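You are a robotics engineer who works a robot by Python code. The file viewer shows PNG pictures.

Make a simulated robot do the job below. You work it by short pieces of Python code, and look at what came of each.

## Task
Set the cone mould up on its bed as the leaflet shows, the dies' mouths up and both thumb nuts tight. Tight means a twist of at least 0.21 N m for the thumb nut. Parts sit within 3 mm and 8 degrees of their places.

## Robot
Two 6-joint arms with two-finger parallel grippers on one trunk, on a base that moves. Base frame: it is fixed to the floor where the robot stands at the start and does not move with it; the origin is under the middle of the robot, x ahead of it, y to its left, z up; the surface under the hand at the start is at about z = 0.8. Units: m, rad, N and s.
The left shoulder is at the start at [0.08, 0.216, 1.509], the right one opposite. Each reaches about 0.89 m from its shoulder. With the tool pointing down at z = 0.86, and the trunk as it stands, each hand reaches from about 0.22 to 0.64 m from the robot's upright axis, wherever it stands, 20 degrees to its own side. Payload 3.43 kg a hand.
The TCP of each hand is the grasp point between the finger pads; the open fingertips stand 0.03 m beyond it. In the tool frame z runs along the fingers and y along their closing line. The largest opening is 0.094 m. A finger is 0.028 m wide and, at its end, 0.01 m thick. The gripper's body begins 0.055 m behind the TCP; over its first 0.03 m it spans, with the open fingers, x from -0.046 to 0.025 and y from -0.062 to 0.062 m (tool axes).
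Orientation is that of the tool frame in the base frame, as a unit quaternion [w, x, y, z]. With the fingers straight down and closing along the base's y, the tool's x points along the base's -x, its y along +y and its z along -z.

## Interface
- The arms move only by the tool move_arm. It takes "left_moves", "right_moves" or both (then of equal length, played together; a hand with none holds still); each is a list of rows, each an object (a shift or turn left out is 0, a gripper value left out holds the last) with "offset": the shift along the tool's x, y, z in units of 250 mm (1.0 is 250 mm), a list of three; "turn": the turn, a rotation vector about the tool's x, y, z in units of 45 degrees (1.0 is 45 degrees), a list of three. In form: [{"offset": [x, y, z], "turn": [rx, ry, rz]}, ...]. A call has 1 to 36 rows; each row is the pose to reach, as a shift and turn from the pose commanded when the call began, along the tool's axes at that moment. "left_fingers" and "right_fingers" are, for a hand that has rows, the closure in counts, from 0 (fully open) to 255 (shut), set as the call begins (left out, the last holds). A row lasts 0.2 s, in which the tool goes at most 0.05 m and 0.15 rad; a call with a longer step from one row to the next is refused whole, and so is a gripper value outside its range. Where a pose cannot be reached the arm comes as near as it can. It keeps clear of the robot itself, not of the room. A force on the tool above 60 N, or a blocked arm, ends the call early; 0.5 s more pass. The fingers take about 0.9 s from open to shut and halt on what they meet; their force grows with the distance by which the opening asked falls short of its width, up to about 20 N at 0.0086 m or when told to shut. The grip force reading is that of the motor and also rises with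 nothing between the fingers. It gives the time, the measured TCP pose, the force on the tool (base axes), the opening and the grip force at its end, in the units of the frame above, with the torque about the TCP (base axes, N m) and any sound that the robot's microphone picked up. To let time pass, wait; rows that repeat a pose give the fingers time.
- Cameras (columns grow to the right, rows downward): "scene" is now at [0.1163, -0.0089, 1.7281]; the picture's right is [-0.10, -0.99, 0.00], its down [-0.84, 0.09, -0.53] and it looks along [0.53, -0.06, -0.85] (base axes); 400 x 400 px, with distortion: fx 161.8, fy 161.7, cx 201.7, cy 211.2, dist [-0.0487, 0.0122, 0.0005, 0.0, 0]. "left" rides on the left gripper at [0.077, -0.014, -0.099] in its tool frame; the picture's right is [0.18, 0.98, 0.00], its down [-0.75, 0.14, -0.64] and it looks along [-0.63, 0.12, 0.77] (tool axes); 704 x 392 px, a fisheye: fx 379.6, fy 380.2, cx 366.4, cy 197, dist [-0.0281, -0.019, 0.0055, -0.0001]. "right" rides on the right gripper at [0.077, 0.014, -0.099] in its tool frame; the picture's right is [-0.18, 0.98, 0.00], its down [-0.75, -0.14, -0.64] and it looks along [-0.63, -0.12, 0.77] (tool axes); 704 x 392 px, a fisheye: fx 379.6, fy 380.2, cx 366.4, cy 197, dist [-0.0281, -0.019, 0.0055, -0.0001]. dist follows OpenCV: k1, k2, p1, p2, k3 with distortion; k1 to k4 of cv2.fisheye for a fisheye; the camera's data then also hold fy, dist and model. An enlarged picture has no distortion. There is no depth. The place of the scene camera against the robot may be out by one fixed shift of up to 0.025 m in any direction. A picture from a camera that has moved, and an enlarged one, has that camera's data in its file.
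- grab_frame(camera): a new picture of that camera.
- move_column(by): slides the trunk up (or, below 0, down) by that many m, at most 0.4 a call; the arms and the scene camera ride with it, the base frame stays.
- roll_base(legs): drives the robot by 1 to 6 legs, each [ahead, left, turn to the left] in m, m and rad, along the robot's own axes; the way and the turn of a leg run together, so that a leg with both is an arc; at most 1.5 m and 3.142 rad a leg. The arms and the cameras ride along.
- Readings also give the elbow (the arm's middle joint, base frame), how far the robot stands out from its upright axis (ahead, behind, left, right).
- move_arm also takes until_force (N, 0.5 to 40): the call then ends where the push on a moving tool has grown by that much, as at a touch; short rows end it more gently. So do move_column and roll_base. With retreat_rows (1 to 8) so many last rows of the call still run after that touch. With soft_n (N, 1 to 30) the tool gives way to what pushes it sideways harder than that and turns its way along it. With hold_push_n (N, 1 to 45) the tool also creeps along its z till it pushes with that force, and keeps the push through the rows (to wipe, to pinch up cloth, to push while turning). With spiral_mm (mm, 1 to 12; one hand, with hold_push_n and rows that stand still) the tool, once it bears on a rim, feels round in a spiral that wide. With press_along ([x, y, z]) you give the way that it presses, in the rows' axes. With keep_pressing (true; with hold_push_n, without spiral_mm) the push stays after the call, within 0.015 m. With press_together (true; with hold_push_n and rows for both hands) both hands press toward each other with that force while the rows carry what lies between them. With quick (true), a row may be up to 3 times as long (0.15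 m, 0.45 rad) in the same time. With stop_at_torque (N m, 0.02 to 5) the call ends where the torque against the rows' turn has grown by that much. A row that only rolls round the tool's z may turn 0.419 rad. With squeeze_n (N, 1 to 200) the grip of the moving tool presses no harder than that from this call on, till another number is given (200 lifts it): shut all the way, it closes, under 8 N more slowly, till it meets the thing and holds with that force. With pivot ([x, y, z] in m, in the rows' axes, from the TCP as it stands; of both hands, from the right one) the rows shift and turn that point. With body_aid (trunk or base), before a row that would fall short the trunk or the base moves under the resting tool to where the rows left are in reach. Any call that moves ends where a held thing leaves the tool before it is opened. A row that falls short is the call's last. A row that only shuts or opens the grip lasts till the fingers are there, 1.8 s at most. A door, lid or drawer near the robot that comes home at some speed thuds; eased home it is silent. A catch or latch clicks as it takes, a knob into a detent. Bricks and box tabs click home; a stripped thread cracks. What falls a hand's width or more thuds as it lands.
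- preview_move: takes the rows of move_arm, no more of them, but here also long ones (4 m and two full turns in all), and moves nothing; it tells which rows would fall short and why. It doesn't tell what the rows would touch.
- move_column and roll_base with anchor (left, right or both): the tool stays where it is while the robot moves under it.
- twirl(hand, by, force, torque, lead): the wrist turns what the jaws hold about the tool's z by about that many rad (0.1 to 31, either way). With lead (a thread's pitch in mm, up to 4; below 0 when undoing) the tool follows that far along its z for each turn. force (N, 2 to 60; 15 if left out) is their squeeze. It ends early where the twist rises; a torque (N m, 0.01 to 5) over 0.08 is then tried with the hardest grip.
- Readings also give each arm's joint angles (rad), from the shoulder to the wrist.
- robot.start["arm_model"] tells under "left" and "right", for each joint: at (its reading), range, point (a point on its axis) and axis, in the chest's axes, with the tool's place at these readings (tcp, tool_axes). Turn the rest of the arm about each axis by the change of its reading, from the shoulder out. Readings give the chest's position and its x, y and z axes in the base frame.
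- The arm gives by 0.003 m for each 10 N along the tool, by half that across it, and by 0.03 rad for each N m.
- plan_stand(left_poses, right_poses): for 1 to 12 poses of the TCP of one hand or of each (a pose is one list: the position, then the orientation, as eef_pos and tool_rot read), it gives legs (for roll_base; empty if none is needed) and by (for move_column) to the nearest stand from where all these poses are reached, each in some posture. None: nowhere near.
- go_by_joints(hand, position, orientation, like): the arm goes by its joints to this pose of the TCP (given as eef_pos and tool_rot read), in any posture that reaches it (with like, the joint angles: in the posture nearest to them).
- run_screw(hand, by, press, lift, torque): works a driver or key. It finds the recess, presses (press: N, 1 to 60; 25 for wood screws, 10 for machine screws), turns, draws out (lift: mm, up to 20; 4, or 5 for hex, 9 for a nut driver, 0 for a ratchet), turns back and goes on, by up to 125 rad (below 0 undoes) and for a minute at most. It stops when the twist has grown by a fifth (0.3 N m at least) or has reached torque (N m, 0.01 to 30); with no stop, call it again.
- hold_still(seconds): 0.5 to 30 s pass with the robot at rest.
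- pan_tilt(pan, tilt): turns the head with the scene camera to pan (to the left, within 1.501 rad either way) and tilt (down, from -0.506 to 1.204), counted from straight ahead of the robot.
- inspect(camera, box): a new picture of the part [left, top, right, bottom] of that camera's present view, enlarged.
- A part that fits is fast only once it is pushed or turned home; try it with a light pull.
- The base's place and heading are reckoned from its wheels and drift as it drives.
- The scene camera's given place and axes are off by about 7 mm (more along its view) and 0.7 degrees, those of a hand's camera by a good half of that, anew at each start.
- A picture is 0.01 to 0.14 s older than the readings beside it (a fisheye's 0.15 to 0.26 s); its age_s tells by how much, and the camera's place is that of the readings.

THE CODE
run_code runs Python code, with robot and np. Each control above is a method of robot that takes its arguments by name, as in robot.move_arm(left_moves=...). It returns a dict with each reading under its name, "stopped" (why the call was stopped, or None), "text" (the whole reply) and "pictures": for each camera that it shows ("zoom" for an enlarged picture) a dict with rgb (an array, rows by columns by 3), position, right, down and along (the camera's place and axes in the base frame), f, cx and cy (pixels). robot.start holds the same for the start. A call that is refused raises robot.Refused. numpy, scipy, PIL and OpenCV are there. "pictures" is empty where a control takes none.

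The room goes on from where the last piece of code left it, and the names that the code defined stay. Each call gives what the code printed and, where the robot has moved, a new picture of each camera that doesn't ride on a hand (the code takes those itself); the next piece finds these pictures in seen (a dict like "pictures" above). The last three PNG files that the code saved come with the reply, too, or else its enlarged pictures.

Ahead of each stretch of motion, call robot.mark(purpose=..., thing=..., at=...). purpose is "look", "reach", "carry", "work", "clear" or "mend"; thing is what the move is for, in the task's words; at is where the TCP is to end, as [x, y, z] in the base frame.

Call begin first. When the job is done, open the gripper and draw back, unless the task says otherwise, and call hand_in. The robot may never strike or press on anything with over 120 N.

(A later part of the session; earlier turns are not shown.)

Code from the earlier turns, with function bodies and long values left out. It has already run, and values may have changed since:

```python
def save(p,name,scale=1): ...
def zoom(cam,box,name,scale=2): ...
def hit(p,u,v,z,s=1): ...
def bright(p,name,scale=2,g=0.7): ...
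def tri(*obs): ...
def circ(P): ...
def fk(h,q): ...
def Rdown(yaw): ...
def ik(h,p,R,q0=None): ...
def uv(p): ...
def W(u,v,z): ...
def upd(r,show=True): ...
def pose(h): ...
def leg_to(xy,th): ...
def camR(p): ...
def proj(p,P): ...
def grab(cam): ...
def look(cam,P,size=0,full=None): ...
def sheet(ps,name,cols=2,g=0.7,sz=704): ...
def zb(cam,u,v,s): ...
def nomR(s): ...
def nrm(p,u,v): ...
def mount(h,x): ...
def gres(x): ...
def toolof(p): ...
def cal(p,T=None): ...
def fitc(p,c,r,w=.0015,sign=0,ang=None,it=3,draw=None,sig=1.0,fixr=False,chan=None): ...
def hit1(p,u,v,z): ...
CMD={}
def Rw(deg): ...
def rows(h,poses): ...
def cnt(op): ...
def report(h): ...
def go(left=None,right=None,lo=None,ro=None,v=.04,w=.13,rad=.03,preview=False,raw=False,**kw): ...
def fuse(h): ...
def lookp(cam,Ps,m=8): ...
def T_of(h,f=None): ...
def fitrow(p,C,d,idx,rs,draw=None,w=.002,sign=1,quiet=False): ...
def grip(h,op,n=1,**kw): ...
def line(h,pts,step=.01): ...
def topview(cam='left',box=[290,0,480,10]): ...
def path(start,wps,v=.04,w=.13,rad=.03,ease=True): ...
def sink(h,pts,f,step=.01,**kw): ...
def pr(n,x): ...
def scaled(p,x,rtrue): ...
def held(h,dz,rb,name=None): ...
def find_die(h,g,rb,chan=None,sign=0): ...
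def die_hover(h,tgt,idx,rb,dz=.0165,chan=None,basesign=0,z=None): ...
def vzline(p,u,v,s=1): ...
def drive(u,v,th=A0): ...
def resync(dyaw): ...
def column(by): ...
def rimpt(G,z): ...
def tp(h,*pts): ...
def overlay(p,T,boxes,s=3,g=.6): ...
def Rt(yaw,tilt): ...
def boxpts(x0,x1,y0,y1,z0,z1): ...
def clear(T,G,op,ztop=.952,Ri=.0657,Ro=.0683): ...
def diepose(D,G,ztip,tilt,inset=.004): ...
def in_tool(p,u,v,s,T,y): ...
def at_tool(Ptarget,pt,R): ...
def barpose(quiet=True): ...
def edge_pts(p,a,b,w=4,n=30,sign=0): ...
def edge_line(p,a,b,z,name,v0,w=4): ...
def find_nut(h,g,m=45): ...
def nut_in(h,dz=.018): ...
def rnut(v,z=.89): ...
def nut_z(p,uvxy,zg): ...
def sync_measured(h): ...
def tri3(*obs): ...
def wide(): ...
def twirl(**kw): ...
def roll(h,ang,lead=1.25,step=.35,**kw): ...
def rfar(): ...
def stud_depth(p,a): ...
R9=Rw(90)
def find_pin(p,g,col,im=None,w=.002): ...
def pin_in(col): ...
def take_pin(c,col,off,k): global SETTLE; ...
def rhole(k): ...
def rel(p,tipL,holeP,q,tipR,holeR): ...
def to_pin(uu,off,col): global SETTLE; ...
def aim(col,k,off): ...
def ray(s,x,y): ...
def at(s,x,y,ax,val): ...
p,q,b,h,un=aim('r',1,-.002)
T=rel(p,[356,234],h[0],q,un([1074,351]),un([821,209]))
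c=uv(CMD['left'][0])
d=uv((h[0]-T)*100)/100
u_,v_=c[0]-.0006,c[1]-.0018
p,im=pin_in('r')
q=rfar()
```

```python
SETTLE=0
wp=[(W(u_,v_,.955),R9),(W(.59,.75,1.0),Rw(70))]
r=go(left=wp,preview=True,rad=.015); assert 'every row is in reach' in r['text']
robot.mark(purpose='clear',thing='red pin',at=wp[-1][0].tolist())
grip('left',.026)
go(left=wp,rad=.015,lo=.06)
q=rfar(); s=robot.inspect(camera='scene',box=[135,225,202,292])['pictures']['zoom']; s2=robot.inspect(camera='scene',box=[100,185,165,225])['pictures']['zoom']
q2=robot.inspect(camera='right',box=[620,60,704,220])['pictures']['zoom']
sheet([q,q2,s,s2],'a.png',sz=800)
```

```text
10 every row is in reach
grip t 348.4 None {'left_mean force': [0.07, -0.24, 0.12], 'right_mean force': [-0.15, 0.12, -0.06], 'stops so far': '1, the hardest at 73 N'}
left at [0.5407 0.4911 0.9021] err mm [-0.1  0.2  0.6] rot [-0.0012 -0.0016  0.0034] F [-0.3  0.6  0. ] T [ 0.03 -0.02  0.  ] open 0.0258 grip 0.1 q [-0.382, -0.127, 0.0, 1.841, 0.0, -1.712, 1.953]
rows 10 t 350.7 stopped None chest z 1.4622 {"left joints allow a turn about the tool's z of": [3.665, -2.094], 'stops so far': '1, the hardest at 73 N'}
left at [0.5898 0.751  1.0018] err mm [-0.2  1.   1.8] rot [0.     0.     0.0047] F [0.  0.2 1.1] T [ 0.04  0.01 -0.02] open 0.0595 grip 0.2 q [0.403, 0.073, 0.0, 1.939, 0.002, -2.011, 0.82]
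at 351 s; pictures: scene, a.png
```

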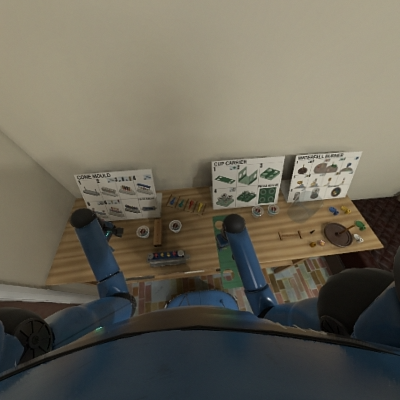

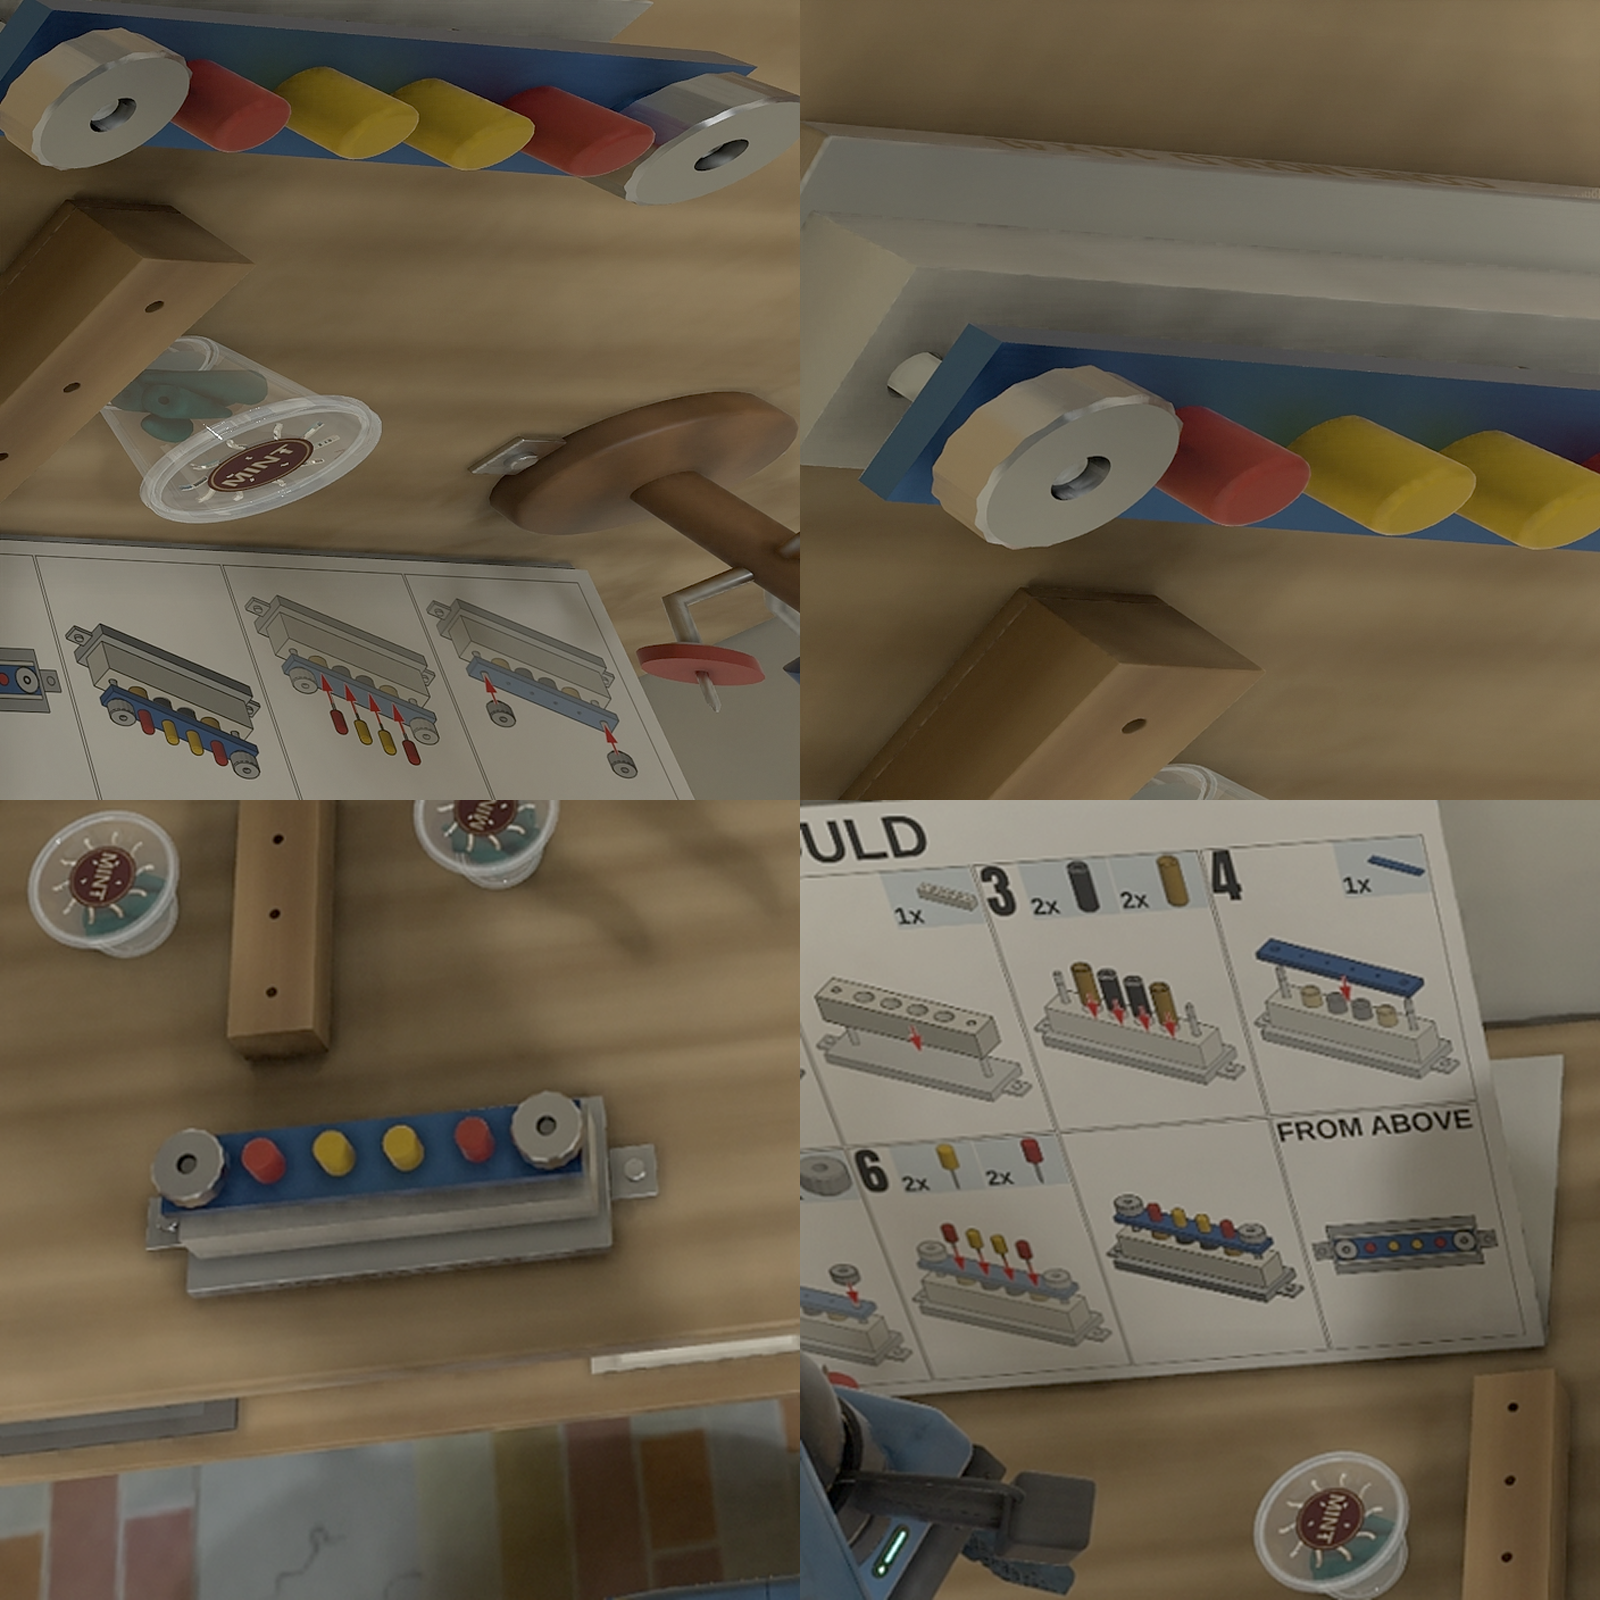

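```python
a=robot.inspect(camera='scene',box=[60,150,230,300])['pictures']['zoom']; b_=robot.inspect(camera='scene',box=[215,150,385,300])['pictures']['zoom']
s0=robot.start['pictures']['scene']['rgb']
sheet([a,b_,s0,grab('scene')],'a.png',sz=800)
report('left'); report('right')
```

```text
left at [0.5898 0.751  1.0018] err mm [-0.2  1.   1.8] rot [0.     0.     0.0047] F [0.  0.2 1.1] T [ 0.04  0.01 -0.02] open 0.0595 grip 0.2 q [0.403, 0.073, 0.0, 1.939, 0.002, -2.011, 0.82]
right at [0.5312 0.2405 0.9703] err mm [ 1.2  0.5 -1.7] rot [ 0.005  -0.0027  0.0022] F [ 0. -1.  0.] T [ 0.   -0.01  0.  ] open 0.0518 grip 0.1 q [-0.225, -0.176, 0.0, 2.103, 0.007, -1.922, -0.035]
at 351 s; pictures: a.png
```

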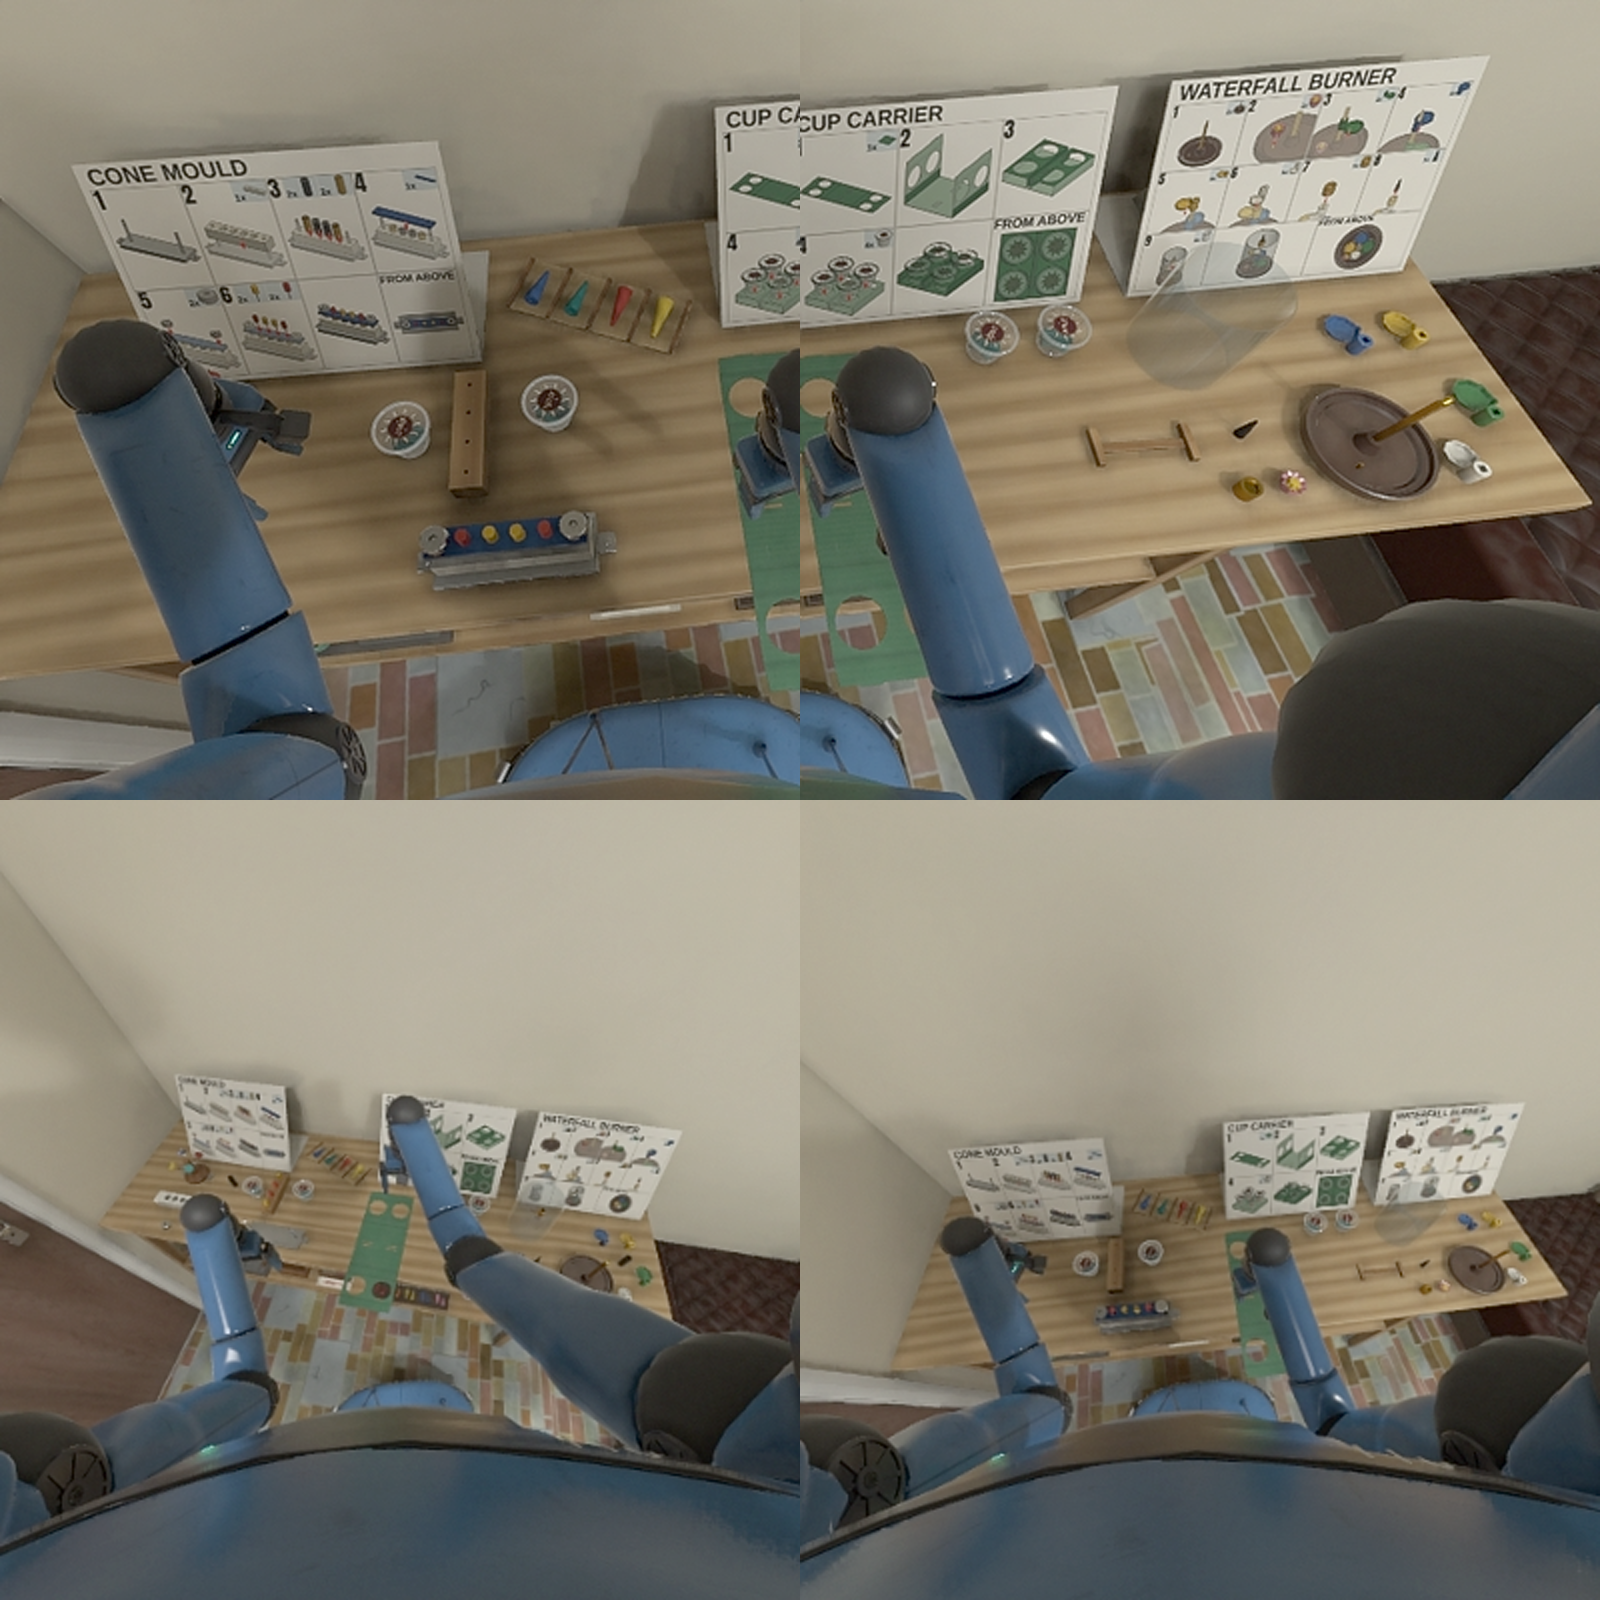

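Request:
hand_in()

```text
Handed in.
```

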